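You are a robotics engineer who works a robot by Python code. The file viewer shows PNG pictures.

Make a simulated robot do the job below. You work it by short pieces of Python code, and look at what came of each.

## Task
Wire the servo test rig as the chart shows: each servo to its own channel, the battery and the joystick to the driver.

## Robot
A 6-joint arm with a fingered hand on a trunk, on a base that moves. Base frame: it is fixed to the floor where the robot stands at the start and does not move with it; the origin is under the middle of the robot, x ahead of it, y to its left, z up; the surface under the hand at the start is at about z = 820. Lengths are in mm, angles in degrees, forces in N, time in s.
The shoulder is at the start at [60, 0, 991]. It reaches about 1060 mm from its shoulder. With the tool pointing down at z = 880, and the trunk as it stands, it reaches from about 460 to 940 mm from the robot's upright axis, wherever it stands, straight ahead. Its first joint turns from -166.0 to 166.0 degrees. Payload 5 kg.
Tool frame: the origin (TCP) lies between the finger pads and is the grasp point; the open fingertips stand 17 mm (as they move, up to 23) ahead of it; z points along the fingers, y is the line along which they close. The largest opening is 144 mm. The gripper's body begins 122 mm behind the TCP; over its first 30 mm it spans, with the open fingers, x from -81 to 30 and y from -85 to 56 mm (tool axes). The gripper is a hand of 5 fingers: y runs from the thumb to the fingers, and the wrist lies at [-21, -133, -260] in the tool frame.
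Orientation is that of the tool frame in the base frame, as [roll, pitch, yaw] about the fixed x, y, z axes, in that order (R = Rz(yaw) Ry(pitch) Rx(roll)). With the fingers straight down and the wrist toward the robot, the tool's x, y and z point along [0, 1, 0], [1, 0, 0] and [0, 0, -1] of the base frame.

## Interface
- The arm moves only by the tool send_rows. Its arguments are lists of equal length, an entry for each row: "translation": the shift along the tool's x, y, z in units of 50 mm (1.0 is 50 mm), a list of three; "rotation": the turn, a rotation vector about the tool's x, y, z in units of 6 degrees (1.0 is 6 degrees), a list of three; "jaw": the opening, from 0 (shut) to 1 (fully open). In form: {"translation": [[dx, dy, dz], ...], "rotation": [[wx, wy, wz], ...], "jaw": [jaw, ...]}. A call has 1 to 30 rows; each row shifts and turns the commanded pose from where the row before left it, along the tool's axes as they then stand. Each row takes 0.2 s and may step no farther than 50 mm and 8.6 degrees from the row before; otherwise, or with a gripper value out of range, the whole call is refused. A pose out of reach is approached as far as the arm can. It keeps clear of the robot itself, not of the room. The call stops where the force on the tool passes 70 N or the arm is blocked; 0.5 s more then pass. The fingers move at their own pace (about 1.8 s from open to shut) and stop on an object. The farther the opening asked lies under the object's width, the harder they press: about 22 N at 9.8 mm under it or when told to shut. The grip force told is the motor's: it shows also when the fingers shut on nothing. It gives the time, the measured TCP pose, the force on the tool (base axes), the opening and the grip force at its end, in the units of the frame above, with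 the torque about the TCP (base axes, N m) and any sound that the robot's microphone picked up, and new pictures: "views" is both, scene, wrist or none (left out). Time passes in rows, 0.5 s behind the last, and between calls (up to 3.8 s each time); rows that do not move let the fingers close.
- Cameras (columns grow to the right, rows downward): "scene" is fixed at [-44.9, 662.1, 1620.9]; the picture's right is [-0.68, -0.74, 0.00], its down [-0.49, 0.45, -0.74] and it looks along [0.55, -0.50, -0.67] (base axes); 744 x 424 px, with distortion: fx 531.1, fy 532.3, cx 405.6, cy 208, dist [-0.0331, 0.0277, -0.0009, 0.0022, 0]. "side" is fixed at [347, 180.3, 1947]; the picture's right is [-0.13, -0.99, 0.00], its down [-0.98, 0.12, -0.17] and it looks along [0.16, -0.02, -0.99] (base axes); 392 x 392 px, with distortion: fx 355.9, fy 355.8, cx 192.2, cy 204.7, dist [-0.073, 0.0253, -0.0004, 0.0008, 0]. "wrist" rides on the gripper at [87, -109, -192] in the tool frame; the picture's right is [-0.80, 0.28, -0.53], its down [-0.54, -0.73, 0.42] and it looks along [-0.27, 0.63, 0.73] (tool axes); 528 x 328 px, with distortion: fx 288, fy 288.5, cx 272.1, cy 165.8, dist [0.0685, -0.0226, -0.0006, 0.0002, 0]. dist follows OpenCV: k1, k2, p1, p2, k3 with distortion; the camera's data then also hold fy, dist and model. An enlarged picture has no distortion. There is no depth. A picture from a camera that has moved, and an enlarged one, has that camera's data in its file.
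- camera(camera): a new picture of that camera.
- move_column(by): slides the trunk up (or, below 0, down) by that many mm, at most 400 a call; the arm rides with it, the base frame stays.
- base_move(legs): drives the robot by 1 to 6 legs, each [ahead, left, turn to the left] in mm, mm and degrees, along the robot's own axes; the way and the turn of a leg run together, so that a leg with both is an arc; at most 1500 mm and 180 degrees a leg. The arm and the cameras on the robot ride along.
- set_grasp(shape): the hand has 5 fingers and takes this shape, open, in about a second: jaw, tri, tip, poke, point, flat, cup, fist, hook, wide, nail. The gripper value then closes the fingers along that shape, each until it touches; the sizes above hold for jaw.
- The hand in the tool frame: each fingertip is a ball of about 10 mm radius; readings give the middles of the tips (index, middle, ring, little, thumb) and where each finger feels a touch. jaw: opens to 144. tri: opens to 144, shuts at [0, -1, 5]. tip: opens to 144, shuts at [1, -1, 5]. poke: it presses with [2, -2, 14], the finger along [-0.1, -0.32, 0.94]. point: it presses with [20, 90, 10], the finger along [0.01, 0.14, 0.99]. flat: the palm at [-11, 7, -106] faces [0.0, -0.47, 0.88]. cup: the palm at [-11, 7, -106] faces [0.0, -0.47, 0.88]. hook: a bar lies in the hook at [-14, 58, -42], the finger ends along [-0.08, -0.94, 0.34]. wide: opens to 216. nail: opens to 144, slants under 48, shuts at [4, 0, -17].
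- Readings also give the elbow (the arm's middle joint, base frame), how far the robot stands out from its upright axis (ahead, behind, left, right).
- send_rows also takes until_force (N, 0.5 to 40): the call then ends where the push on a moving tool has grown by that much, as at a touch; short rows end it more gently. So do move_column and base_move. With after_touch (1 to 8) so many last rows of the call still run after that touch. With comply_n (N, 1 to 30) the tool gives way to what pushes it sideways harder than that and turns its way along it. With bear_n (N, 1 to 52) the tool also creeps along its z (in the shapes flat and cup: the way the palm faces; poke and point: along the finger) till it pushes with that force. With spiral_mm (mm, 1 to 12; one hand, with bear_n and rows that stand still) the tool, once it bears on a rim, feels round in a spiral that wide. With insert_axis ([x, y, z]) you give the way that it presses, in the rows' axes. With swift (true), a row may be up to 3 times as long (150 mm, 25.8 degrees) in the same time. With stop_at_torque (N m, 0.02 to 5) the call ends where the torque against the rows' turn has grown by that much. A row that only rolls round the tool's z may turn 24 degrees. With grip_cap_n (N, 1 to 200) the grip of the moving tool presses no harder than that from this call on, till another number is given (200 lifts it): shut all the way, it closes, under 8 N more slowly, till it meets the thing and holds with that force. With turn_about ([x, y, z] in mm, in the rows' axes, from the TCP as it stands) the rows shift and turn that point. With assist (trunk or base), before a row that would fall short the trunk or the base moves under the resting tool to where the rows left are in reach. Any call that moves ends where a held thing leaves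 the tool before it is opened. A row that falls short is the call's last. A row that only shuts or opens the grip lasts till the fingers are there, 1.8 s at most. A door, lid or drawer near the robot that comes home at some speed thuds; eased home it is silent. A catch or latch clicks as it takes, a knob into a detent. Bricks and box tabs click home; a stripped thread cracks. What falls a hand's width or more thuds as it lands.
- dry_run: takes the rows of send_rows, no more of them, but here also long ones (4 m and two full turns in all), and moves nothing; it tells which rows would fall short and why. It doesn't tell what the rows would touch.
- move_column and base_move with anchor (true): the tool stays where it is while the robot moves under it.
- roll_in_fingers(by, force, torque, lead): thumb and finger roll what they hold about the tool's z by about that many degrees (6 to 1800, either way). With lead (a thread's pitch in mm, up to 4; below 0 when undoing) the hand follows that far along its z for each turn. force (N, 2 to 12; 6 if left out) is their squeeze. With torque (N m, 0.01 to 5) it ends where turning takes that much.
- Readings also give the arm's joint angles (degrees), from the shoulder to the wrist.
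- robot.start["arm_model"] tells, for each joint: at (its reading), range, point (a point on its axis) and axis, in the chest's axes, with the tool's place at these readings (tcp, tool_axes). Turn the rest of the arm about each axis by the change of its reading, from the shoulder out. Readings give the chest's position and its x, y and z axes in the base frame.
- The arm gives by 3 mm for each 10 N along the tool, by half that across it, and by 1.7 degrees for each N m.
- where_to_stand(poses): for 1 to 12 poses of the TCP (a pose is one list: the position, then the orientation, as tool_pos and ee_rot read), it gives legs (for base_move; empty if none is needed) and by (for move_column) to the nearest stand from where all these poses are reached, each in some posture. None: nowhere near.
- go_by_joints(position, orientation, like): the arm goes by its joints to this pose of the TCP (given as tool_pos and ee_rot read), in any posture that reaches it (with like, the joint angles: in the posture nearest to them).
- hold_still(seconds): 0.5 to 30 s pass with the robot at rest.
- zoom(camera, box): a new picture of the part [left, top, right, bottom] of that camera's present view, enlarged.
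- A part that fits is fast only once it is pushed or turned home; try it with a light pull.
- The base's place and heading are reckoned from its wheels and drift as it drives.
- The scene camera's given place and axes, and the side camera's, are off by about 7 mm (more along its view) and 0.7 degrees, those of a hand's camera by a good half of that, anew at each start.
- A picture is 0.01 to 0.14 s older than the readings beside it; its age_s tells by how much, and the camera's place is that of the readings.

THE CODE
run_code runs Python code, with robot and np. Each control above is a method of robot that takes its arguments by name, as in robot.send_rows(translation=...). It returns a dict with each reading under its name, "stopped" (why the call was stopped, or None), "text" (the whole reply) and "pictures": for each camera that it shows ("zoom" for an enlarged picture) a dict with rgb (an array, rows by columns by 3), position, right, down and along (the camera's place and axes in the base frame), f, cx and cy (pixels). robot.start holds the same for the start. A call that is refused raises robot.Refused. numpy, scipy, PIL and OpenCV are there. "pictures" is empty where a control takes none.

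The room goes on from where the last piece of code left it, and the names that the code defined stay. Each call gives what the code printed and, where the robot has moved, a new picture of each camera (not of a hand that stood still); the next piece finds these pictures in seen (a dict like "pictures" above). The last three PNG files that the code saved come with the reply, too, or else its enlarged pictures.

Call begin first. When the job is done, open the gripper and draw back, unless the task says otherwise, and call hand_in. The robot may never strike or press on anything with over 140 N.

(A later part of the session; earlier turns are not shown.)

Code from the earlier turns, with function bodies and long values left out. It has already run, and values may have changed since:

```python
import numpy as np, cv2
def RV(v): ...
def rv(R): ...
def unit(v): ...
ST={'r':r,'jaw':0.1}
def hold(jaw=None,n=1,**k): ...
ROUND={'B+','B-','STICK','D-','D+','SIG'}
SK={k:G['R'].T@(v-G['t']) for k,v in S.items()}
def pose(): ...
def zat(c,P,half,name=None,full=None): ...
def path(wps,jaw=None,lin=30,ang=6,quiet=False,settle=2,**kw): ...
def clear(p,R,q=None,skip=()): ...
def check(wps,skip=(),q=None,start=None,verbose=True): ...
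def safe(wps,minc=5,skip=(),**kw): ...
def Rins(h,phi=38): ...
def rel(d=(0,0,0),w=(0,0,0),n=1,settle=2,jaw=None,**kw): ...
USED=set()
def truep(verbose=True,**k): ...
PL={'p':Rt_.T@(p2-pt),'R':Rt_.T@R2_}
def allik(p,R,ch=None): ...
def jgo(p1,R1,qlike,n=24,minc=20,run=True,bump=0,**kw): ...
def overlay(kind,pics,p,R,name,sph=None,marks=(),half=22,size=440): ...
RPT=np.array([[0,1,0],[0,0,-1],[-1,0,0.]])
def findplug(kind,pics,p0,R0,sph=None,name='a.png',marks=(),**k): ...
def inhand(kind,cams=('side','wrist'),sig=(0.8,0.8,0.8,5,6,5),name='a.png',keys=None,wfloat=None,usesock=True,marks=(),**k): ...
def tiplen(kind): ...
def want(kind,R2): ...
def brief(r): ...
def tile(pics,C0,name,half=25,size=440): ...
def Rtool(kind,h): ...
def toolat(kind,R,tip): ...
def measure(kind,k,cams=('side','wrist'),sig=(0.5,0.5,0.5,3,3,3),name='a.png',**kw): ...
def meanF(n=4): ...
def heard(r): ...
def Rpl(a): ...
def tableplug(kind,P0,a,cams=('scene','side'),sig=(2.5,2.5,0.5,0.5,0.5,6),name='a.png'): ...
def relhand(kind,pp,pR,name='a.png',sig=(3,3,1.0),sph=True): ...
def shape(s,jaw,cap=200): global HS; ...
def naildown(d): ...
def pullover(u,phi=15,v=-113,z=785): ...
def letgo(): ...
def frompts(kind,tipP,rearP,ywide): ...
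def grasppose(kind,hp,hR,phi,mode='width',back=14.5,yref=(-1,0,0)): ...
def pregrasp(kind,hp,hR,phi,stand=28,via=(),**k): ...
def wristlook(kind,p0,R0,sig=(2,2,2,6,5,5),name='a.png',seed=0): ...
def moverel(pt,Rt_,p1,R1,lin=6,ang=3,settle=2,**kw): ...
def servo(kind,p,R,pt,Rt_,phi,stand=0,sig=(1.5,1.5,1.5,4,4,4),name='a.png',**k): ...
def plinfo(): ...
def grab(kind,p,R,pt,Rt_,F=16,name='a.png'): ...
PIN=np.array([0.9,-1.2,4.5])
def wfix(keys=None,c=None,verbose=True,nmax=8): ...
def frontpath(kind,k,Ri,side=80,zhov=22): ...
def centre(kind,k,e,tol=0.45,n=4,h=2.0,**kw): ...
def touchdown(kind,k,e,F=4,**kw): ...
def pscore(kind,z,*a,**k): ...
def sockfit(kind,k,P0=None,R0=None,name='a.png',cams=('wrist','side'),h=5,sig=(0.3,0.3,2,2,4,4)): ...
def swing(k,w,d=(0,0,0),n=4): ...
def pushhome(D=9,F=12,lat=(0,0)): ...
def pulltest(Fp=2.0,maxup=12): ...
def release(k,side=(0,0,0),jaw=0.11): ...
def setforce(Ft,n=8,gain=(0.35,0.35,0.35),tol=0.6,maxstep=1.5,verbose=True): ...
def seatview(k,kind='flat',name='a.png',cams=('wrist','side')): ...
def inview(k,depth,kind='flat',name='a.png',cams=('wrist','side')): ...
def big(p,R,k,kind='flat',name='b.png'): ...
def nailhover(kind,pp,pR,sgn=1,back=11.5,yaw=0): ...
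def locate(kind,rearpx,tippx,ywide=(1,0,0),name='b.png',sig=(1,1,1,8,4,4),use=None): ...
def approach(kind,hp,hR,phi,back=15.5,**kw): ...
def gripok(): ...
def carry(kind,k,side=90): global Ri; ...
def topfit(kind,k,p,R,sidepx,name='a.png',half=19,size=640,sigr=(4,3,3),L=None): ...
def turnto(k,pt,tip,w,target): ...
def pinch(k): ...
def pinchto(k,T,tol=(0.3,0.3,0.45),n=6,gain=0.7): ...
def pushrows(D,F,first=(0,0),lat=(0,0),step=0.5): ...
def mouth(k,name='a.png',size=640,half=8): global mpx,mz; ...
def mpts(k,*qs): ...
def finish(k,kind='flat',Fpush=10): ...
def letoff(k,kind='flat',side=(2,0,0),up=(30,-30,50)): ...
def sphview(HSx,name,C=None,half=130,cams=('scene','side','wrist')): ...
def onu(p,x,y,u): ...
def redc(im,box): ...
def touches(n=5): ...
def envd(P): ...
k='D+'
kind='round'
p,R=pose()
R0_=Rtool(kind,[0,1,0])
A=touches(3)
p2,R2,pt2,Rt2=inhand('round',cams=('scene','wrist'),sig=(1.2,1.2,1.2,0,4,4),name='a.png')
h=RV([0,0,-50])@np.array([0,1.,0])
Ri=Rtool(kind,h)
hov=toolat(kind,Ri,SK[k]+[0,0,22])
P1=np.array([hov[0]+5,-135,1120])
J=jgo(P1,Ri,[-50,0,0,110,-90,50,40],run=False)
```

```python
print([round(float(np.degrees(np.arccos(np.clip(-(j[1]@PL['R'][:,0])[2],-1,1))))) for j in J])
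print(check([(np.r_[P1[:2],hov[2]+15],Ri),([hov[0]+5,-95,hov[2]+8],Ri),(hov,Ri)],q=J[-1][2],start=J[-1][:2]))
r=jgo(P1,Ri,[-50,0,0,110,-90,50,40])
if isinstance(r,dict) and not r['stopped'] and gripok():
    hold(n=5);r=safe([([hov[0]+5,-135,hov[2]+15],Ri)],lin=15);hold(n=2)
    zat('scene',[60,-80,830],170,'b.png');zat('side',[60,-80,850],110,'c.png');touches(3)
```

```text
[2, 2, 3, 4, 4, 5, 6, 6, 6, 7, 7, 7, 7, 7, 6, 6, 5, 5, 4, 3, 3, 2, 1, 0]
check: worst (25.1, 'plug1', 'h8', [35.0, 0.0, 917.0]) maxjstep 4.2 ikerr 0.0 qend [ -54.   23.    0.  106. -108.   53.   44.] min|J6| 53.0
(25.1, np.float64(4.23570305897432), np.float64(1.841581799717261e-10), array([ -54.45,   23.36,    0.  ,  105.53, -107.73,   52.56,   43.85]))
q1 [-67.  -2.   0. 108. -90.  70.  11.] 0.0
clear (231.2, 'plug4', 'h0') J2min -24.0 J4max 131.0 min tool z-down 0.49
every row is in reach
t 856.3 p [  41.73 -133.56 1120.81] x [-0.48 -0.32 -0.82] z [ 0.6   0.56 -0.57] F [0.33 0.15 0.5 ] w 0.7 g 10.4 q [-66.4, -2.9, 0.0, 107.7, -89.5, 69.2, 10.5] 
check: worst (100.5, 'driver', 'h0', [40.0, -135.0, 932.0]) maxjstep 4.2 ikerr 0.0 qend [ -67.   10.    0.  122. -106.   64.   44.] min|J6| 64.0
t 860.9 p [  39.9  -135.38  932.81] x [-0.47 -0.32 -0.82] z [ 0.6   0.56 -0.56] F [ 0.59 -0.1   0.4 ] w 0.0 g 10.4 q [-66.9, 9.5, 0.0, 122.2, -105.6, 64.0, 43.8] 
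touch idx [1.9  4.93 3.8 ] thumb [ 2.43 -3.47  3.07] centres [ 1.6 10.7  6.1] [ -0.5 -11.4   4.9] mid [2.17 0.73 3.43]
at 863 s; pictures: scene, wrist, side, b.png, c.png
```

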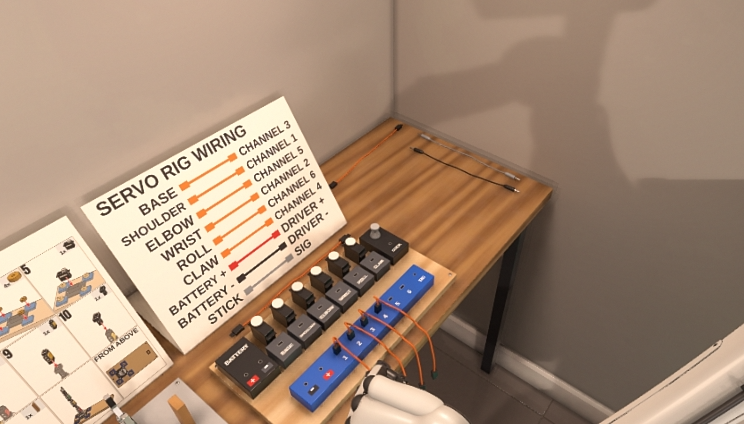

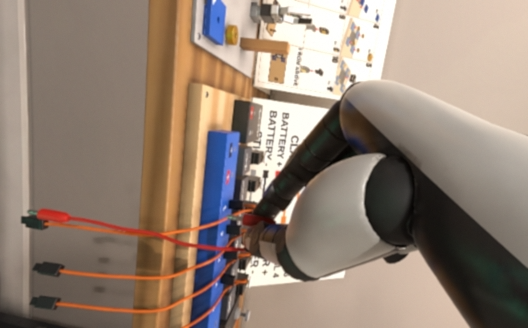

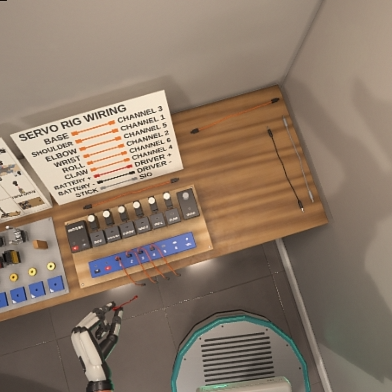

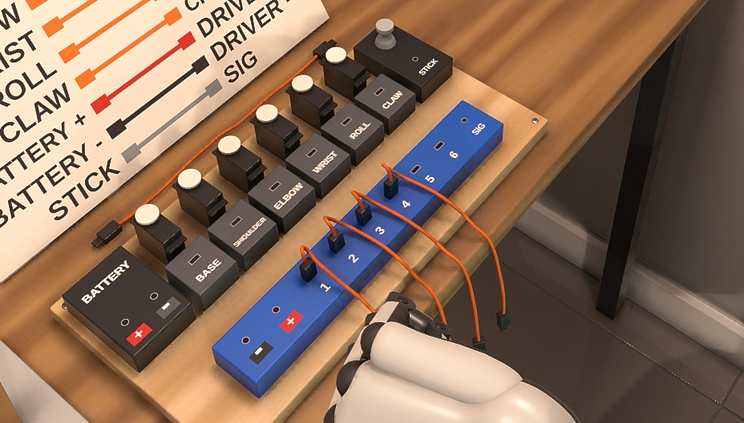

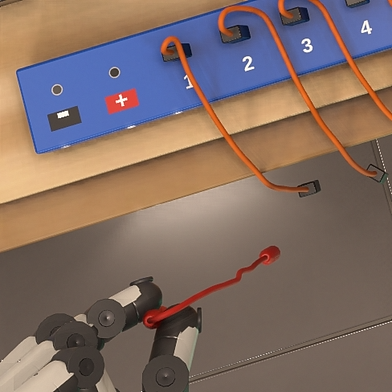

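```python
r=safe([([hov[0]-5,-95,hov[2]+8],Ri),([hov[0]-5,-40,hov[2]+5],Ri),(hov+[0,0,0],Ri)],lin=10)
p,R,pt,e=measure(kind,k,sig=(0.8,0.8,0.8,0,4,4),name='b.png');plinfo()
big(p,R,k,kind,name='a.png');zat('side',[50,-40,850],90,'c.png')
```

```text
check: worst (25.1, 'plug1', 'h8', [35.0, 0.0, 917.0]) maxjstep 2.8 ikerr 0.0 qend [ -54.   23.    0.  105. -108.   52.   44.] min|J6| 52.0
t 866.8 p [ 36.96  -0.36 914.91] x [-0.47 -0.32 -0.82] z [ 0.61  0.56 -0.56] F [ 0.17  0.38 -0.6 ] w 0.8 g 10.2 q [-54.4, 23.1, 0.0, 106.1, -108.2, 52.6, 44.2] 
wfix ['D-', 'D+', 'B+', 'B-', 'BASE'] of 8 [-1.08 -0.83 -0.01 -0.06 -0.05 -0.  ]
true [ 37.48   0.28 915.26] minus reading [0.52 0.64 0.35] [-0.12  0.07 -0.17]
plug [ 35.1   -1.18 896.8 ] d [-1.04 -1.06 -0.12] hand off [-0.09  0.04  0.02] score 0.37 axis [-0.04 -0.12 -0.99] wide [ 0.64 -0.77  0.06]
in tool [16.77 -0.97  8.19] axis [ 0.87 -0.13  0.47] phi 28.3 wide [-0.11 -0.99 -0.08] w 0.8 g 10.2
== tip [ 0.5  -2.84 20.48] skew [ 6.69 -2.3   0.  ]
in tool [16.77 -0.97  8.19] axis [ 0.87 -0.13  0.47] phi 28.3 wide [-0.11 -0.99 -0.08] pinch in plug [-15.55   2.25  -4.31]
at 867 s; pictures: scene, wrist, side, b.png, a.png, c.png
```

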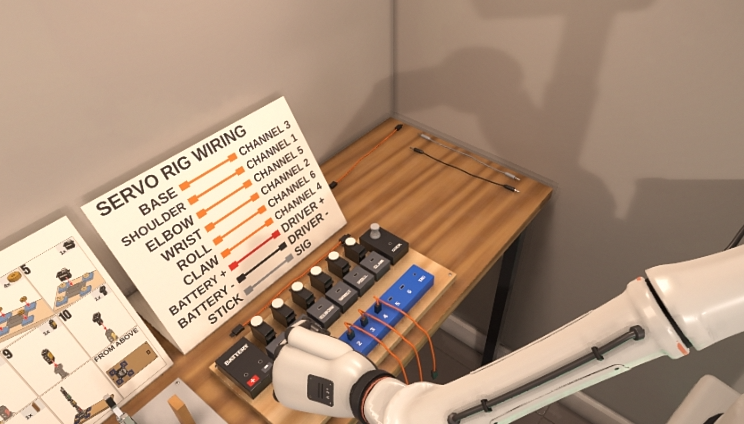

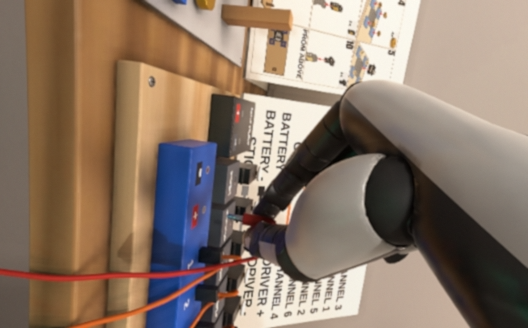

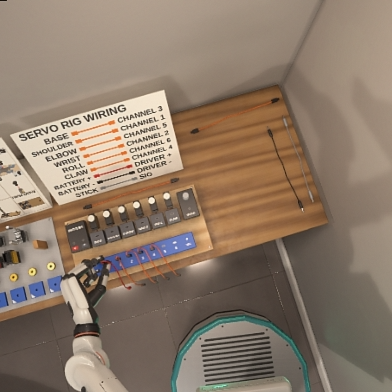

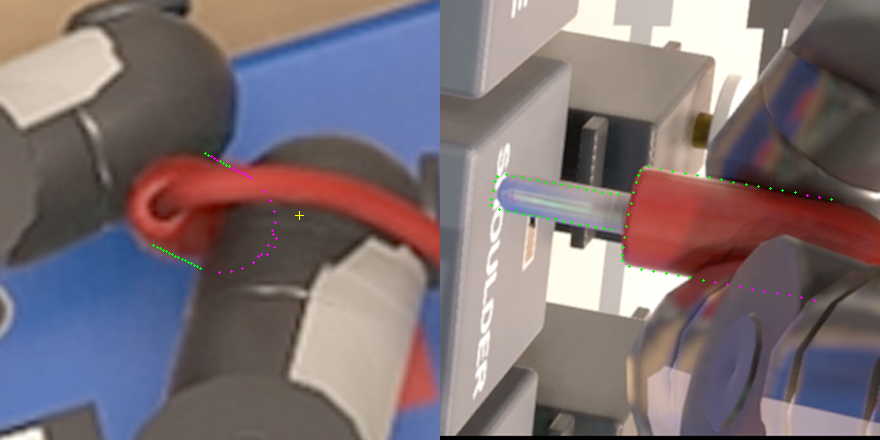

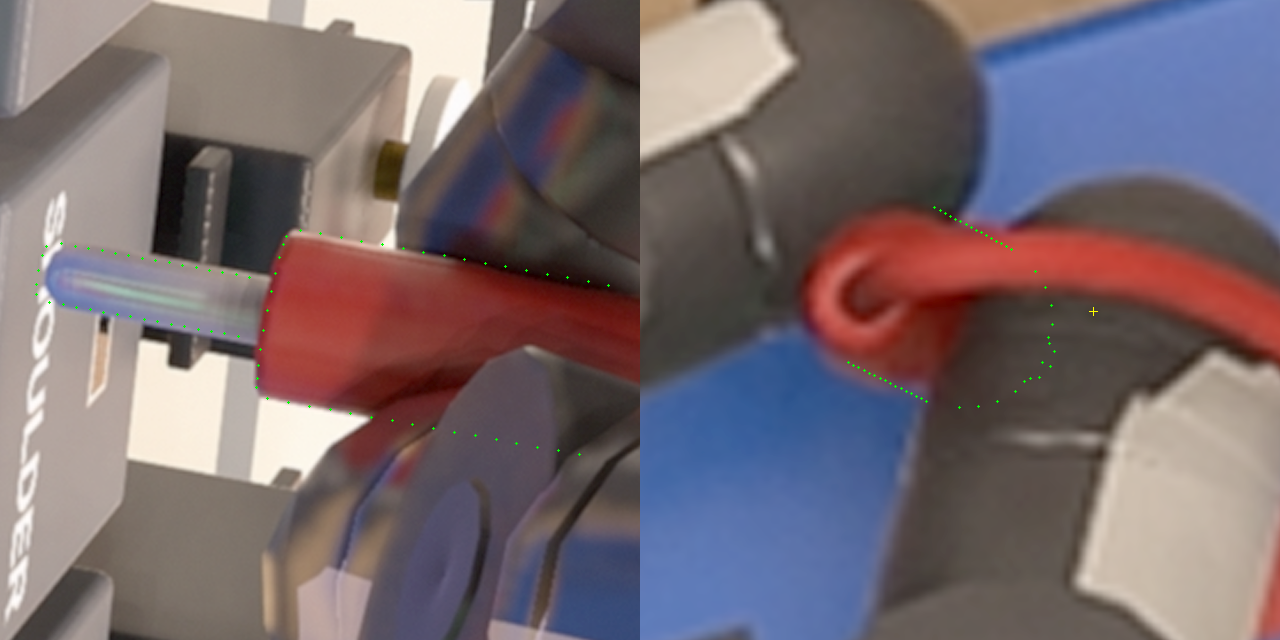

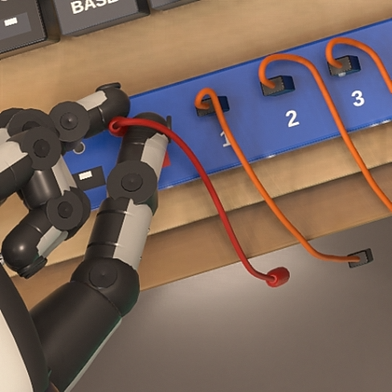

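```python
p,R,pt,e=topfit('round',k,p,R,(872,296),L=28,sigr=(0,3,3))
```

```text
top [ 2.14  0.35 62.16] [0.6, 0.6] shift [-0.04 -1.71  0.  ]
plug [ 35.85   0.34 896.84] d [0.79 2.67 0.1 ] hand off [0. 0. 0.] score 0.38 axis [-0.01 -0.   -1.  ] wide [ 0.64 -0.77 -0.01]
in tool [15.9  -0.2   9.43] axis [ 0.83 -0.06  0.56] phi 33.9 wide [-0.05 -1.   -0.04] pinch in plug [-15.11   1.96  -4.28]
== tip [ 1.66  0.29 20.42] skew [ 0.1  -0.62  0.  ]
at 867 s; pictures: a.png
```

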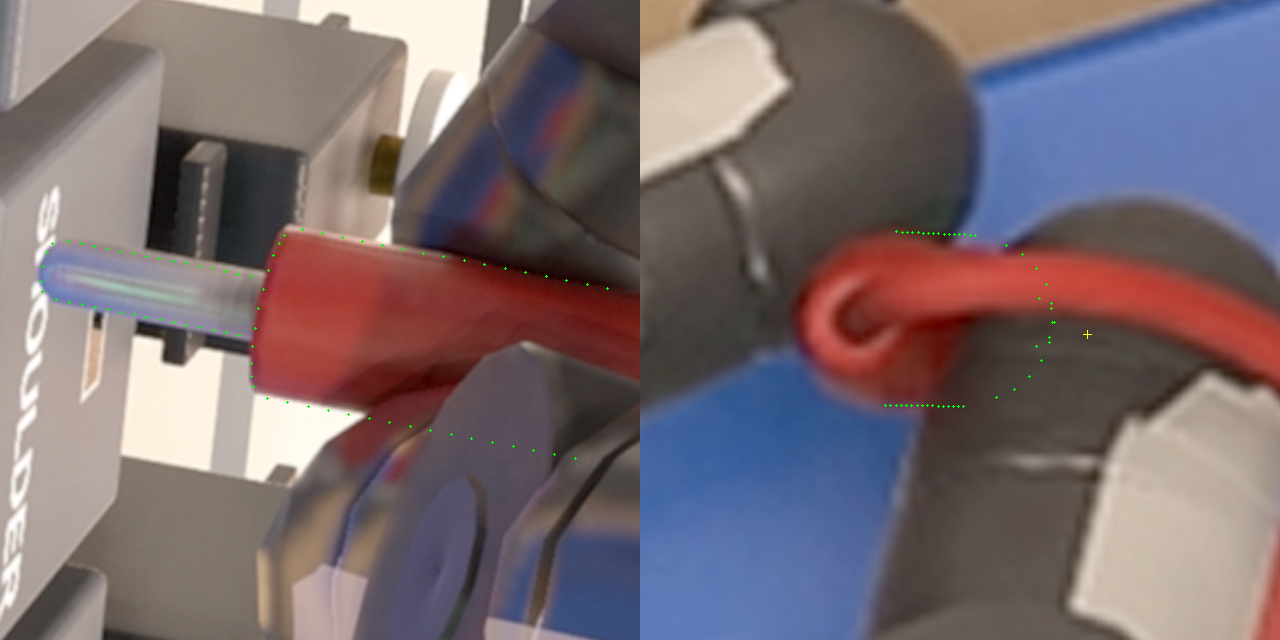

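```python
c0=pinch(k);off=c0-np.array([1.35,0.3,20.42]);print('pinch over tip',off)
rel([-1.35,-0.3,-16.5],n=6)
pinchto(k,off+[0,0,1.2],n=3,tol=(0.4,0.4,0.6))
def inview(k,depth,kind=None,name='a.png',cams=('wrist','side')):
    kind=kind or ('round' if k in ROUND else 'flat')
    pt,Rt_,cw=truep(verbose=False);C0=SK[k]+[0,0,12 if kind=='flat' else 20];P=SK[k]+[0,0,tiplen(kind)-depth]
    pics=[cw(zat(c,C0,24)) if c=='wrist' else zat(c,C0,20) for c in cams]
    overlay(kind,[z for z in pics if z is not None],P,RPT,name,marks=[] if kind=='flat' else [SK[k],P+[0,0,28]],half=22 if kind=='flat' else 25)
    print('pinch rel socket',pt+Rt_@PIN-SK[k],'n',cw.n);return pt+Rt_@PIN-SK[k]
inview(k,-1.2);mouth(k,'b.png')
```

```text
pinch over tip [ 5.17  1.28 29.05]
pinchto [[4.69, 2.69, 34.67], [3.72, 1.34, 30.7], [4.92, 1.13, 29.76]]
pinch rel socket [ 4.92  1.12 29.76] n 4
at 871 s; pictures: scene, wrist, side, a.png, b.png
```

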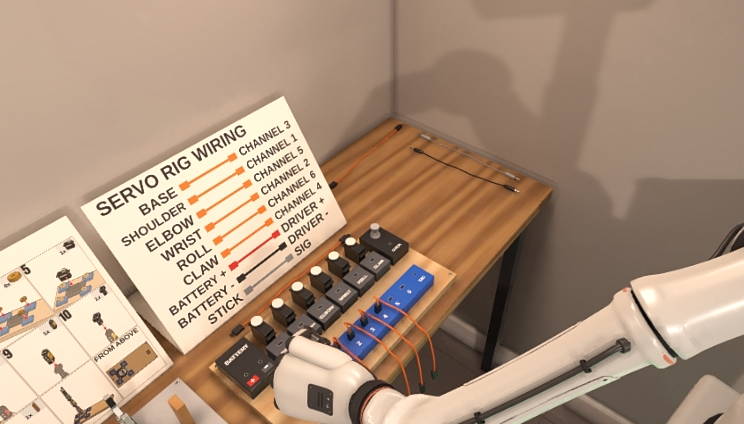

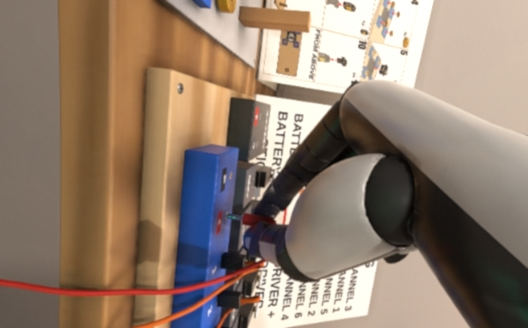

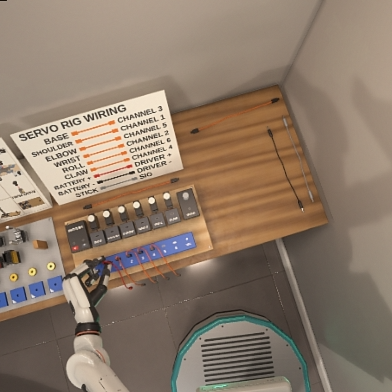

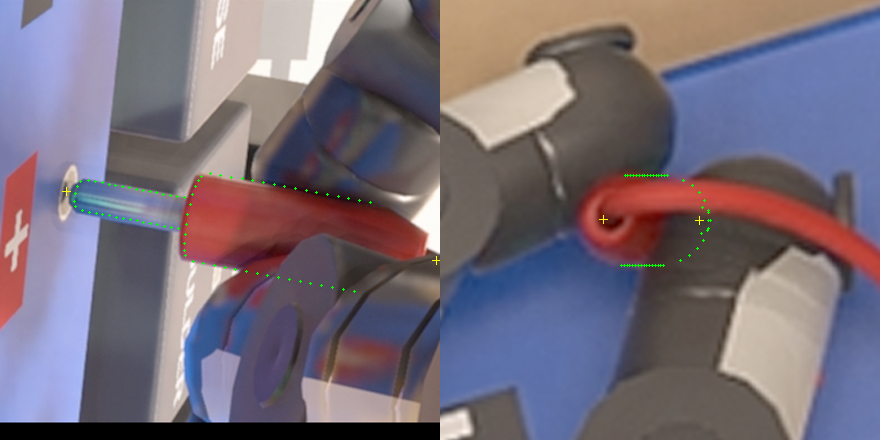

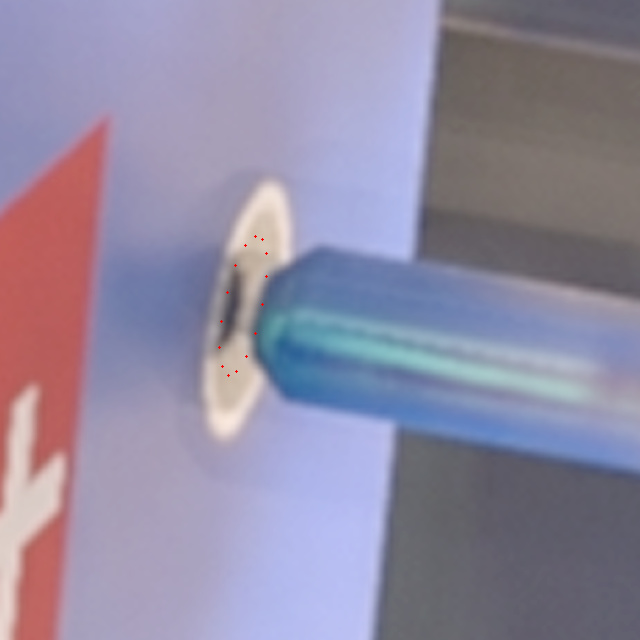

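```python
hold(n=1,grip_cap_n=13)
pushrows(8,6)
inview(k,4);touches(2)
```

```text
push  [] [-0.38  0.32  2.93]
pinch rel socket [ 5.55  1.71 23.84] n 4
touch idx [1.95 4.75 3.95] thumb [ 1.9  -2.95  2.6 ] centres [ 1.6 10.7  6.1] [ -0.3 -11.2   4.5] mid [1.92 0.9  3.27]
at 877 s; pictures: scene, wrist, side, a.png
```

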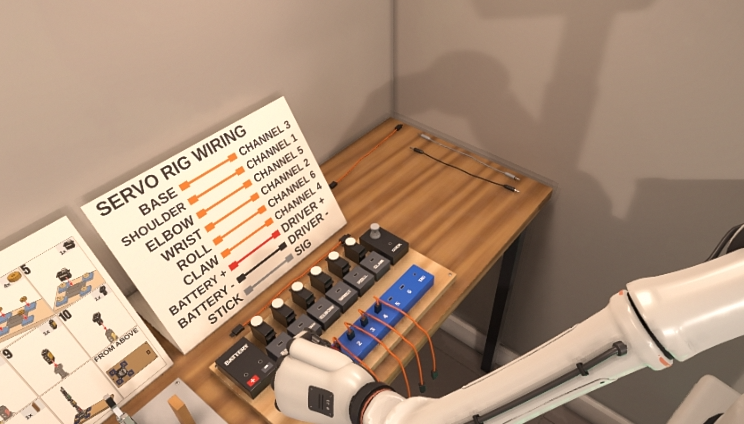

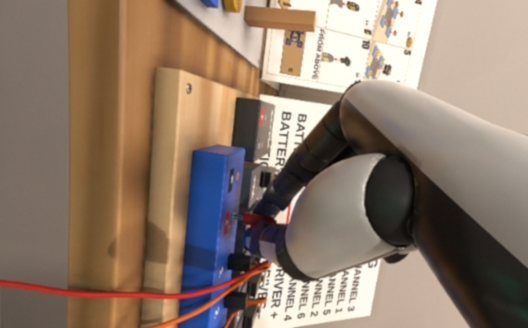

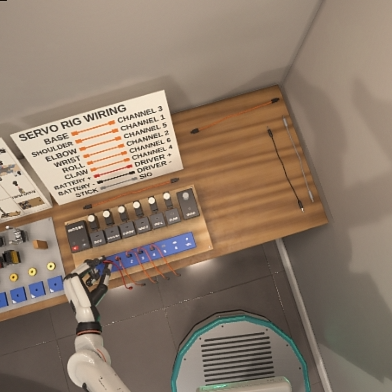

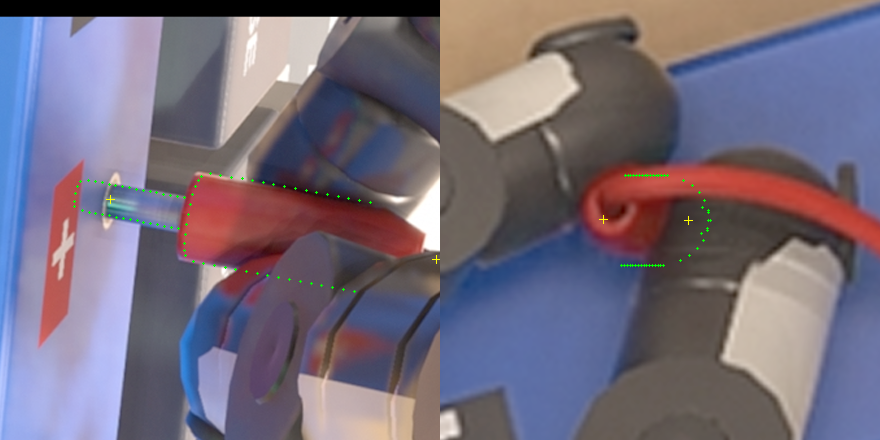

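```python
h,F=pushrows(7,7,first=(0,-0.6))
inview(k,10,name='b.png')
if F[2]<9 and not h:
    h,F=pushrows(6,7)
    inview(k,14)
touches(2)
```

```text
push  [] [0.58 0.7  7.69]
pinch rel socket [ 4.8   2.17 18.23] n 3
push  ['heard: snap'] [ 2.6   0.27 11.53]
pinch rel socket [ 5.36  2.   12.81] n 3
touch idx [2.85 4.8  3.6 ] thumb [ 2.2  -2.65  2.4 ] centres [ 2.3 11.4  6.2] [  0.3 -11.3   4.6] mid [2.52 1.07 3.  ]
at 885 s; pictures: scene, wrist, side, b.png, a.png
```

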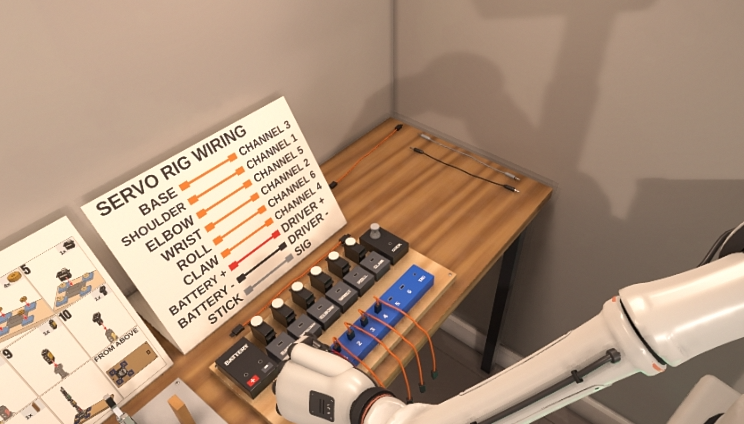

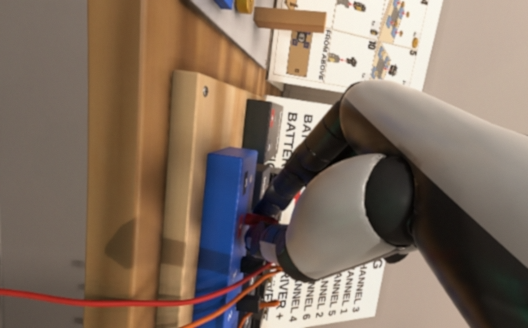

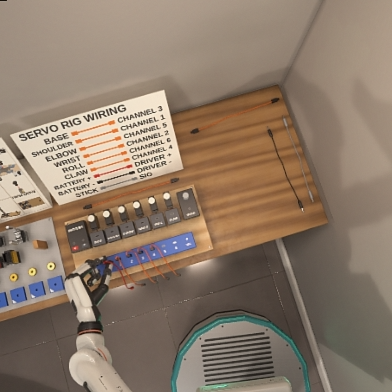

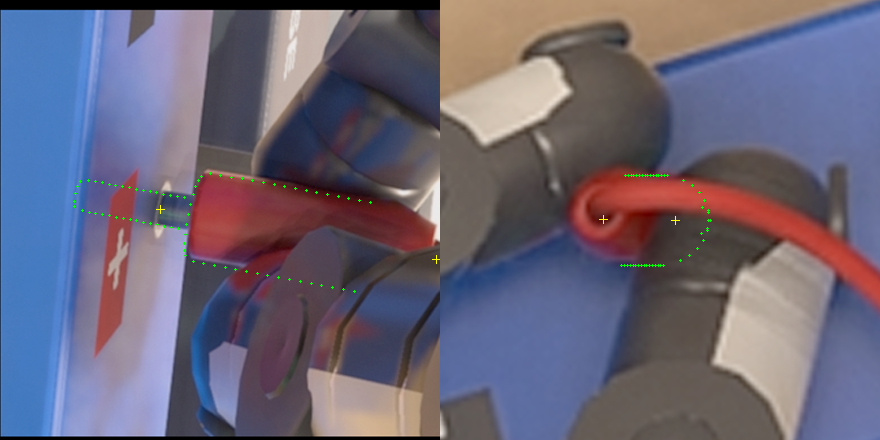

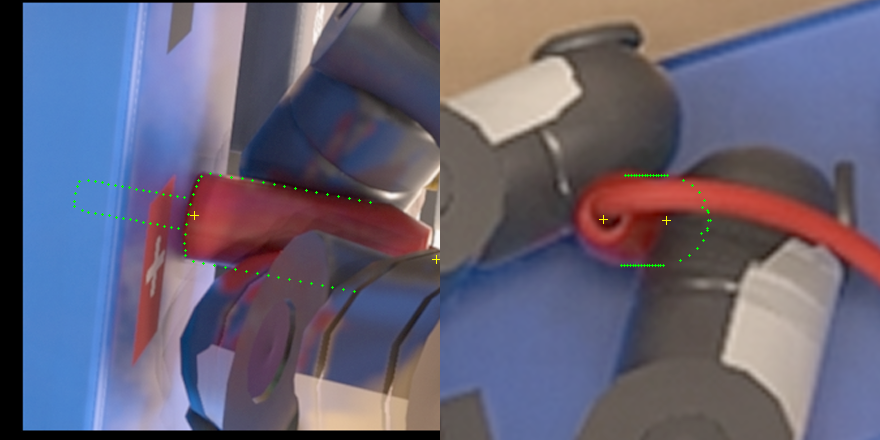

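```python
def seatview(k,kind=None,name='a.png',cams=('wrist','side')):
    kind=kind or ('round' if k in ROUND else 'flat')
    cw=truep(verbose=False)[2];C0=SK[k]+[0,0,10]
    pics=[cw(zat(c,C0,20)) if c=='wrist' else zat(c,C0,20) for c in cams if c!='wrist' or zat(c,C0,20) is not None]
    overlay(kind,[z for z in pics if z is not None],SK[k],RPT,name,half=22 if kind=='flat' else 27);return cw.n
F=finish(k,'round')
def release2(k,back=32,up=8,side=(0,0,0),jaw=0.12,then=(-10,60)):
    setforce([0,0,3],n=3,maxstep=2,verbose=False)
    r=hold(jaw,n=1);USED.add(k);p,R=pose();h=unit(R[:,2]*[1,1,0])
    r=rel(-back*h+[0,0,up]+np.array(side),n=8,settle=0,until_force=3.5);brief(r)
    if r['stopped']: return r
    r=rel(then[0]*h+[0,0,then[1]],n=8,settle=0,until_force=3.5);brief(r);return r
if F[2]<-2.8:
    r=release2(k,back=35,up=10)
    zat('side',[50,-40,850],90,'c.png')
```

```text
setforce [0, 0, 10] [[2.3, 0.1, 10.6], [2.3, 0.7, 7.4], [1.7, 1.4, 8.5], [2.1, 0.2, 10.3], [1.3, -0.9, 10.5], [1.2, 1.8, 8.7]] []
setforce [0, 0, 0] [[-0.2, 0.5, 10.4], [-0.8, 0.8, 8.9], [-0.9, 0.0, 4.8], [-0.2, 2.7, 1.1], [1.2, 1.6, -1.3], [0.7, 3.1, -0.4]] []
setforce [0, 0, -3.5] [[1.8, 1.5, -1.2], [1.8, 1.6, -2.0], [2.0, 0.7, -2.1], [2.3, 1.0, -3.5], [0.9, 1.4, -3.1], [0.7, 0.9, -2.3]] []
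at 911 s; pictures: scene, wrist, side, b.png, a.png
```

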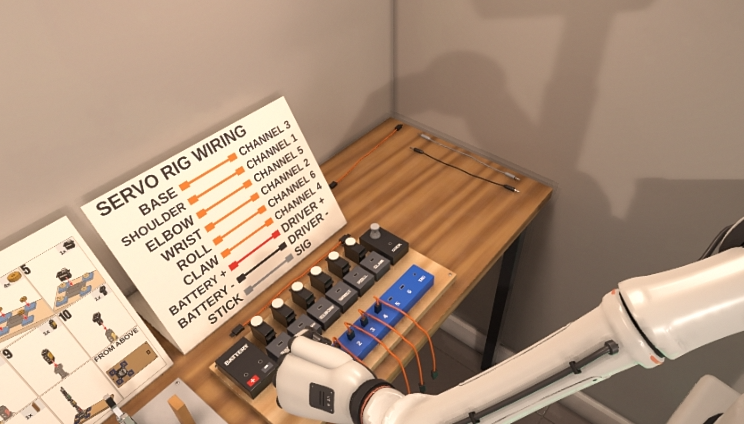

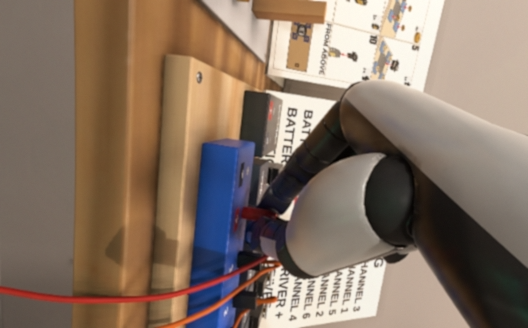

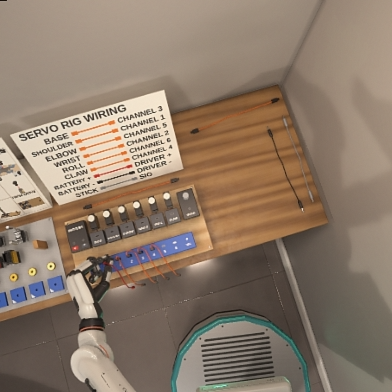

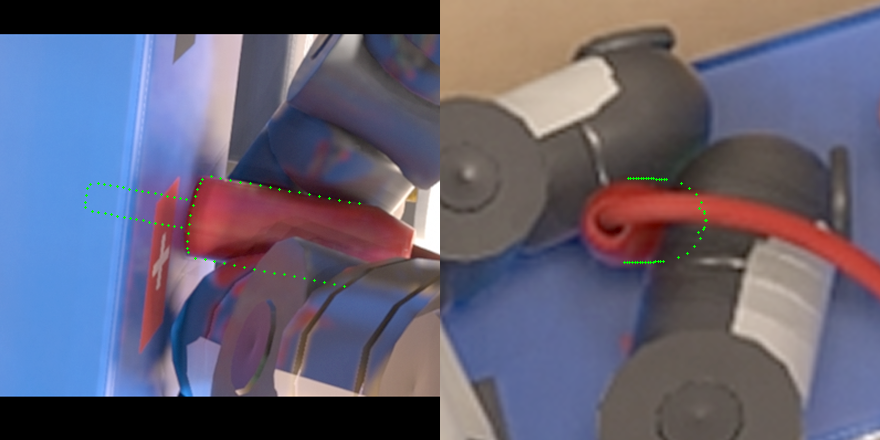

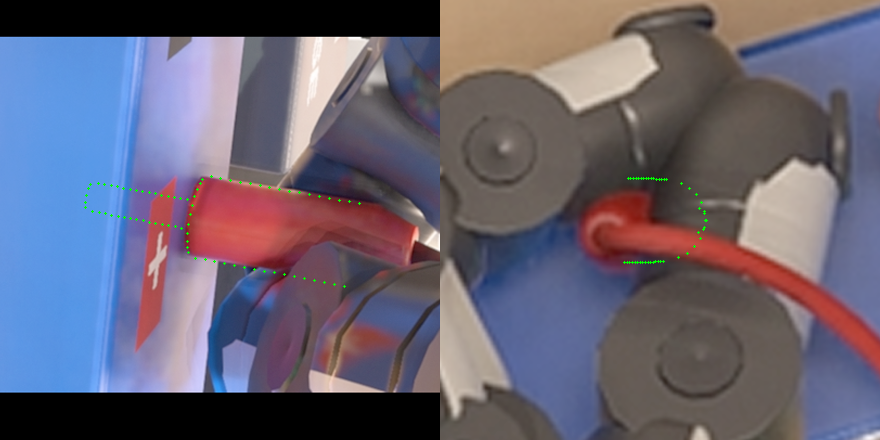

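```python
r=hold(0.14,n=2);brief(r);print(meanF())
seatview(k,name='a.png');print(pinch(k))
```

```text
z 882.5 p [41.93  4.37] F [-2.89  0.29  1.1 ] w 22.1 g 0.0 touch [None, None, None, None, [-7.8, -22.5, 16.5]] | None | ['mean force: [0.78, 0.64, -0.53]']
[-3.17  0.27  0.92]
[10.8   7.24 16.05]
at 914 s; pictures: scene, wrist, side, a.png
```

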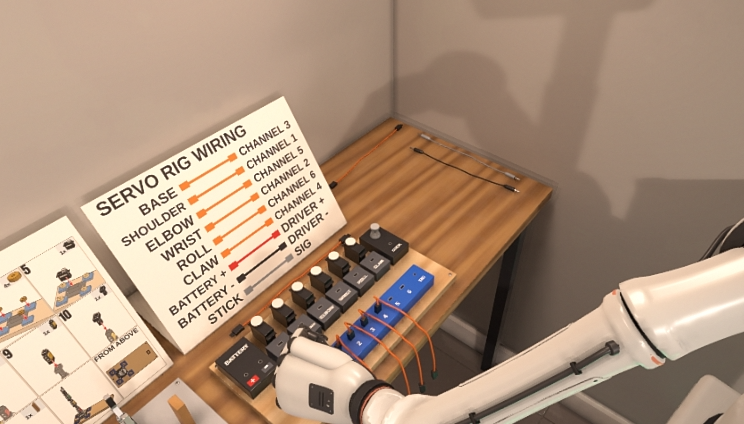

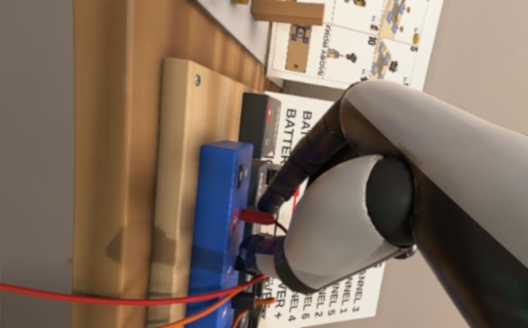

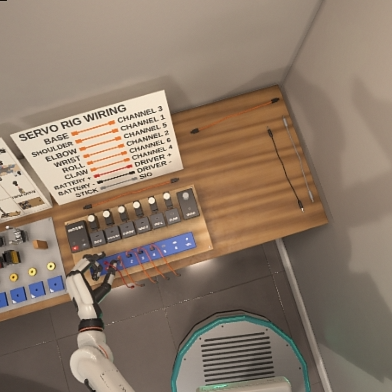

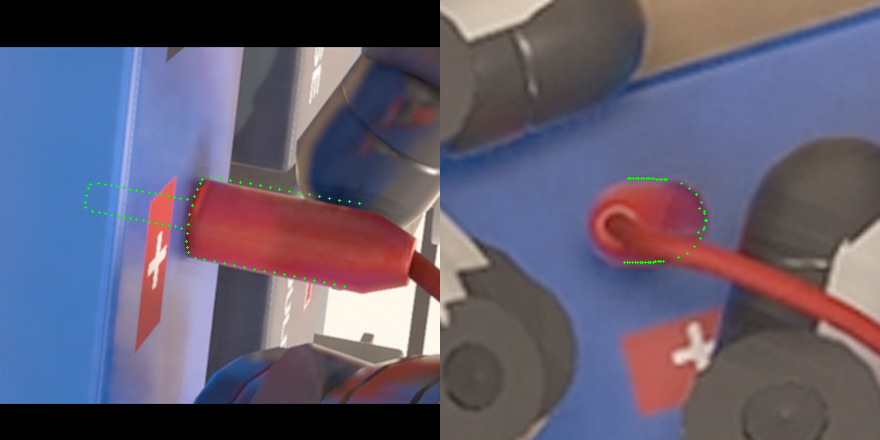

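```python
rel([-8.5,-6.5,0.5],n=4);print(meanF(),pinch(k))
pinchto(k,[2.3,-0.6,16.3],n=2,tol=(0.7,0.7,0.8))
hold(0.0,n=4,grip_cap_n=5);hold(n=2,grip_cap_n=12);touches(2);print(meanF())
def zforce(Fz,n=6,maxstep=1.5,gain=0.4,tol=0.6):
    log=[];H=[]
    for i in range(n):
        F=meanF(3);H+=heard(ST['r']);log.append(F.round(1).tolist())
        if abs(F[2]-Fz)<tol: break
        r=rel([0,0,float(np.clip((F[2]-Fz)*gain,-maxstep,maxstep))],settle=0);H+=heard(r)
    print('zforce',Fz,log,H);return F
zforce(9,maxstep=2.5,n=4);seatview(k,name='b.png')
zforce(0,maxstep=2.5,n=4,tol=1);F=zforce(-3.5,maxstep=1.0);seatview(k,name='a.png');touches(2)
```

```text
[-0.25  0.21  0.17] [ 3.07  1.72 15.83]
pinchto [[3.08, 1.77, 15.82], [2.97, -0.32, 15.8]]
touch idx [3.1  5.45 6.2 ] thumb [ 1.25 -5.1   4.  ] centres [ 1.6 12.4  5.8] [  0.4 -13.    4. ] mid [2.17 0.18 5.1 ]
[-0.11  1.97  1.54]
zforce 9 [[-0.3, 1.9, 1.7], [-1.3, 1.5, 5.3], [-0.5, 1.4, 6.7], [-0.5, 1.1, 8.7]] []
zforce 0 [[-1.0, 0.8, 9.1], [-1.0, 1.7, 5.9], [0.0, 1.1, 2.9], [-0.3, 2.0, 0.3]] []
zforce -3.5 [[-0.3, 1.8, 0.1], [-1.2, 0.1, -4.9], [-0.6, -0.5, -2.5], [-1.3, 0.6, -3.2]] []
touch idx [3.4  3.9  4.85] thumb [ 1.8  -5.    5.15] centres [ 3.  11.6  5.2] [  2.3 -15.    4. ] mid [ 2.6  -0.55  5.  ]
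at 936 s; pictures: scene, wrist, side, b.png, a.png
```

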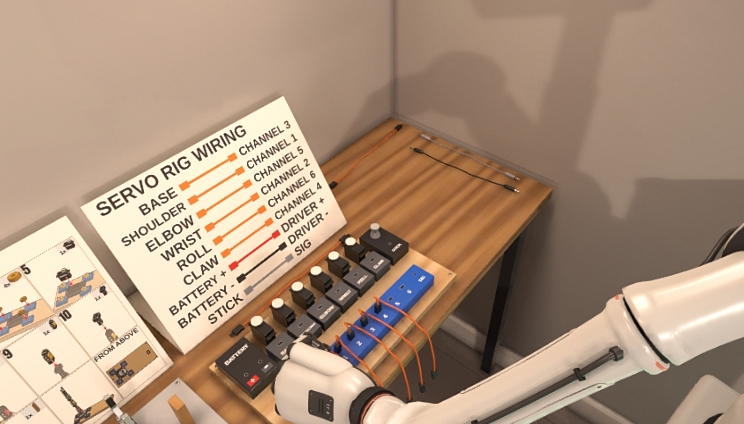

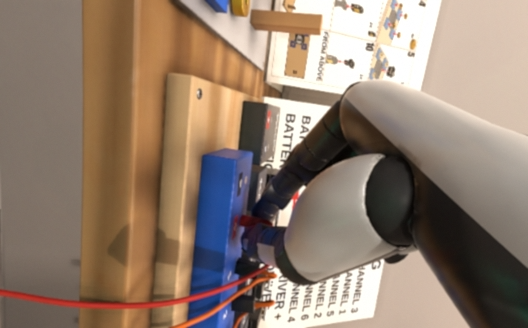

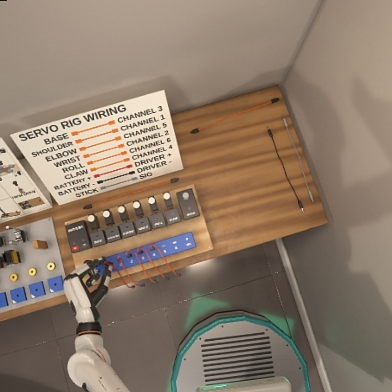

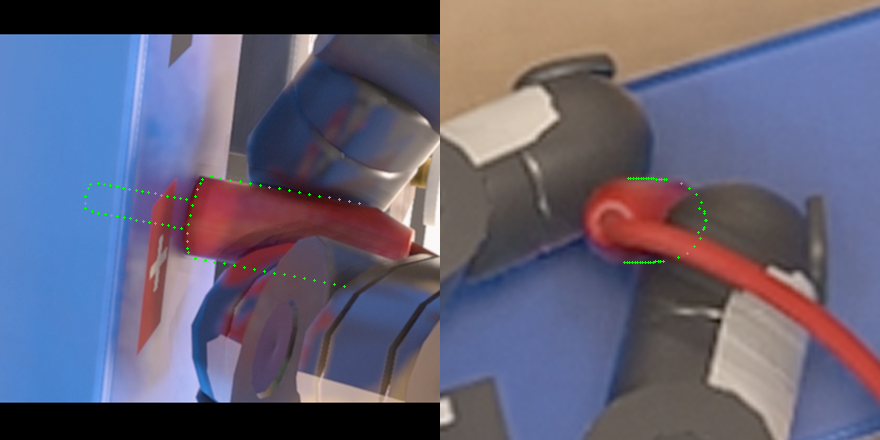

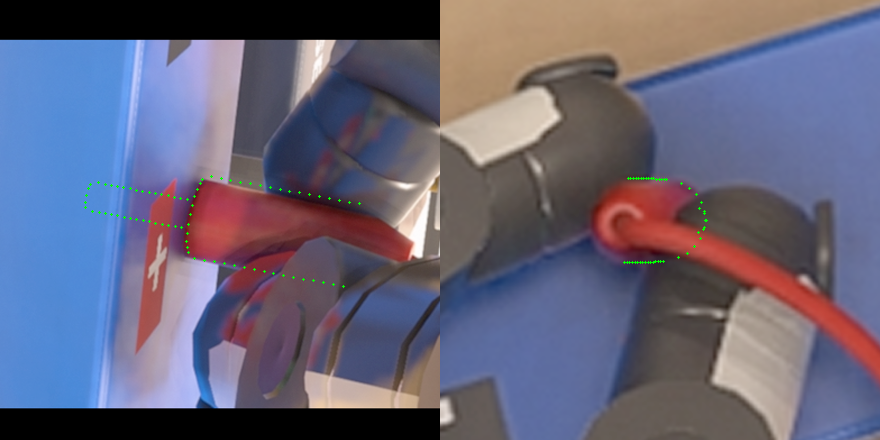

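```python
def release2(k,back=32,up=8,side=(0,0,0),jaw=0.115,then=(-10,60)):
    zforce(2,n=3,maxstep=2,tol=1.2)
    r=hold(jaw,n=1);USED.add(k);p,R=pose();h=unit(R[:,2]*[1,1,0])
    r=rel(-back*h+[0,0,up]+np.array(side),n=8,settle=0,until_force=3.5);brief(r)
    if r['stopped']: return r
    zat('side',SK[k]+[10,-30,0],70,'c.png')
    r=rel(then[0]*h+[0,0,then[1]],n=8,settle=0,until_force=3.5);brief(r);return r
r=release2(k,back=38,up=10)
if not r['stopped']: r=safe([(pose()[0]+[0,-10,60],pose()[1])])
seatview(k,name='a.png');seatview('1',name='b.png')
```

```text
zforce 2 [[-1.9, 0.3, -3.8], [-0.3, -0.5, 0.9]] []
z 892.2 p [  4.63 -28.73] F [-0.58 -0.41 -0.1 ] w 15.7 g 0.0 touch None | None | []
z 951.5 p [ -1.58 -33.04] F [0.04 0.81 0.1 ] w 15.7 g 0.0 touch None | None | []
check: worst (77.0, 'plugD+', 'h0', [-2.0, -36.0, 972.0]) maxjstep 3.3 ikerr 0.0 qend [-61.  16.   0. 101. -96.  60.  26.] min|J6| 59.0
t 945.3 p [   0.35  -43.11 1010.61] x [-0.47 -0.32 -0.82] z [ 0.61  0.56 -0.56] F [-0.51 -0.01  0.  ] w 15.7 g 0.0 q [-60.8, 15.9, 0.0, 101.3, -96.1, 60.1, 26.2]
at 945 s; pictures: scene, wrist, side, c.png, a.png, b.png
```

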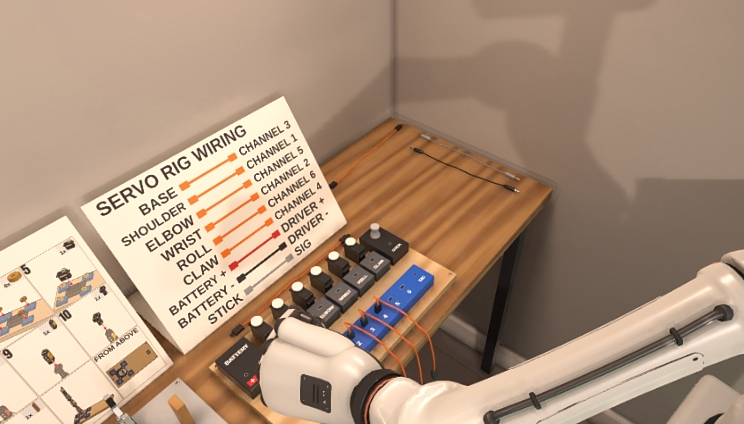

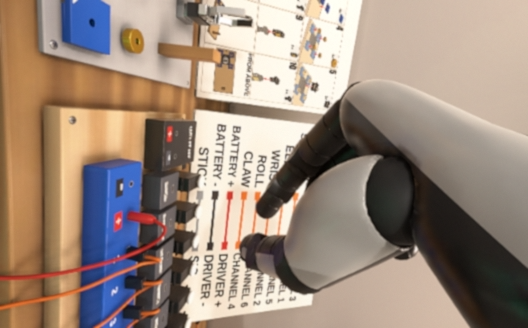

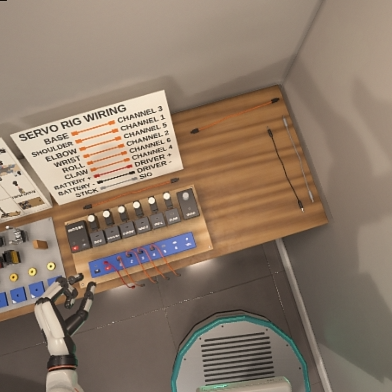

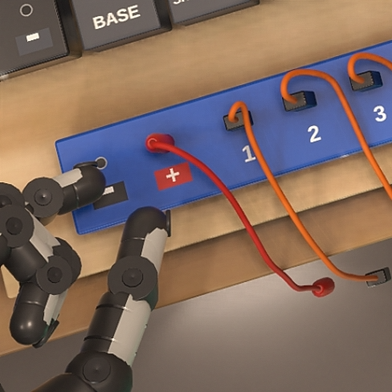

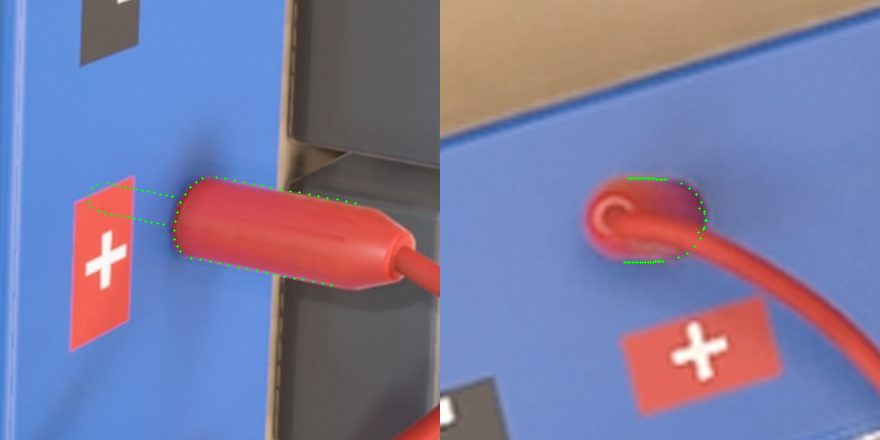

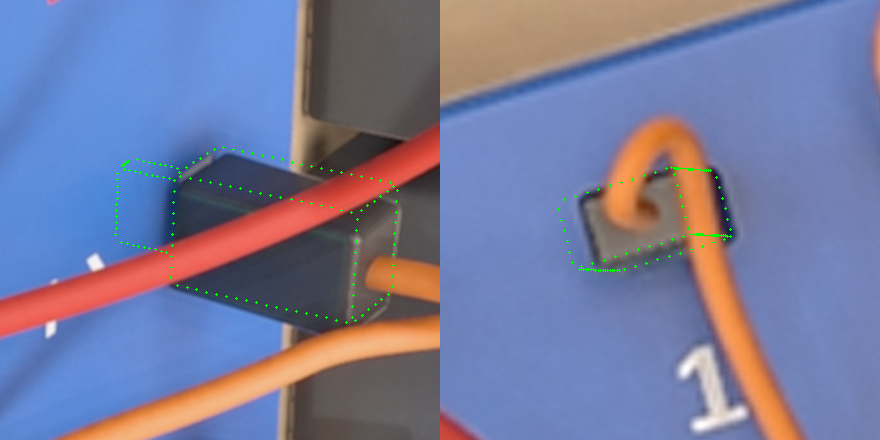

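```python
Rl45=Rins([1,0,0],45)
print(allik(SK['1']+[0,0,15]-Rl45@PIN,Rl45),clear(SK['1']+[0,0,15]-Rl45@PIN,Rl45)[:4])
r=safe([(SK['1']+[-45,0,95],Rl45)],lin=15,ang=4)
cw=truep()[2];C0=SK['1']+[0,0,10]
pics=[cw(zat('wrist',C0,20)),zat('side',C0,20)]
p,R=findplug('flat',pics,SK['1'],RPT,None,sig=(0.4,0.3,0.5,2,2,4),pivot=4,pol=False,name='a.png');print(p-SK['1'],rv(want('flat',R)))
tile([pics[0]],C0-[0,0,5],'b.png',half=14,size=600)
```

```text
[array([-52.,  42.,   0.,  75., -85.,  85.,  26.]), array([ -52.,   42.,    0.,   75.,  145.,  -85., -104.])] [(3.2, 'plug1', 'h8'), (4.3, 'driver', 'h0'), (18.2, 'plugD+', 'h10'), (20.4, 'plug2', 'h8')]
check: worst (51.6, 'plugD+', 'h0', [29.0, 0.0, 957.0]) maxjstep 7.1 ikerr 0.0 qend [-55.  43.   0.  61. -86.  96.  13.] min|J6| 65.0
t 948.2 p [ 28.84   0.21 959.01] x [-0.71 -0.   -0.71] z [ 0.71  0.   -0.71] F [-0.31 -0.05 -0.2 ] w 15.7 g 0.0 q [-54.9, 42.4, 0.0, 62.1, -85.8, 96.2, 13.1] 
wfix ['D-', 'B+', 'B-', 'BASE', 'SHOULDER', 'ELBOW', 'WRIST', '6', 'SIG'] of 10 [-1.3   0.79  0.93 -0.01  0.09  0.08]
true [ 29.1    0.12 958.85] minus reading [ 0.26 -0.1  -0.16] [-0.09  0.19 -0.07]
plug [ 74.57  -0.15 862.08] d [ 0.38 -0.16 -0.34] hand off [0. 0. 0.] score 0.25 axis [-0.07 -0.01 -1.  ] wide [ 1.   -0.01 -0.07]
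[ 0.38 -0.16 -0.34] [ 0.69 -4.26  0.79]
at 948 s; pictures: scene, wrist, side, a.png, b.png
```

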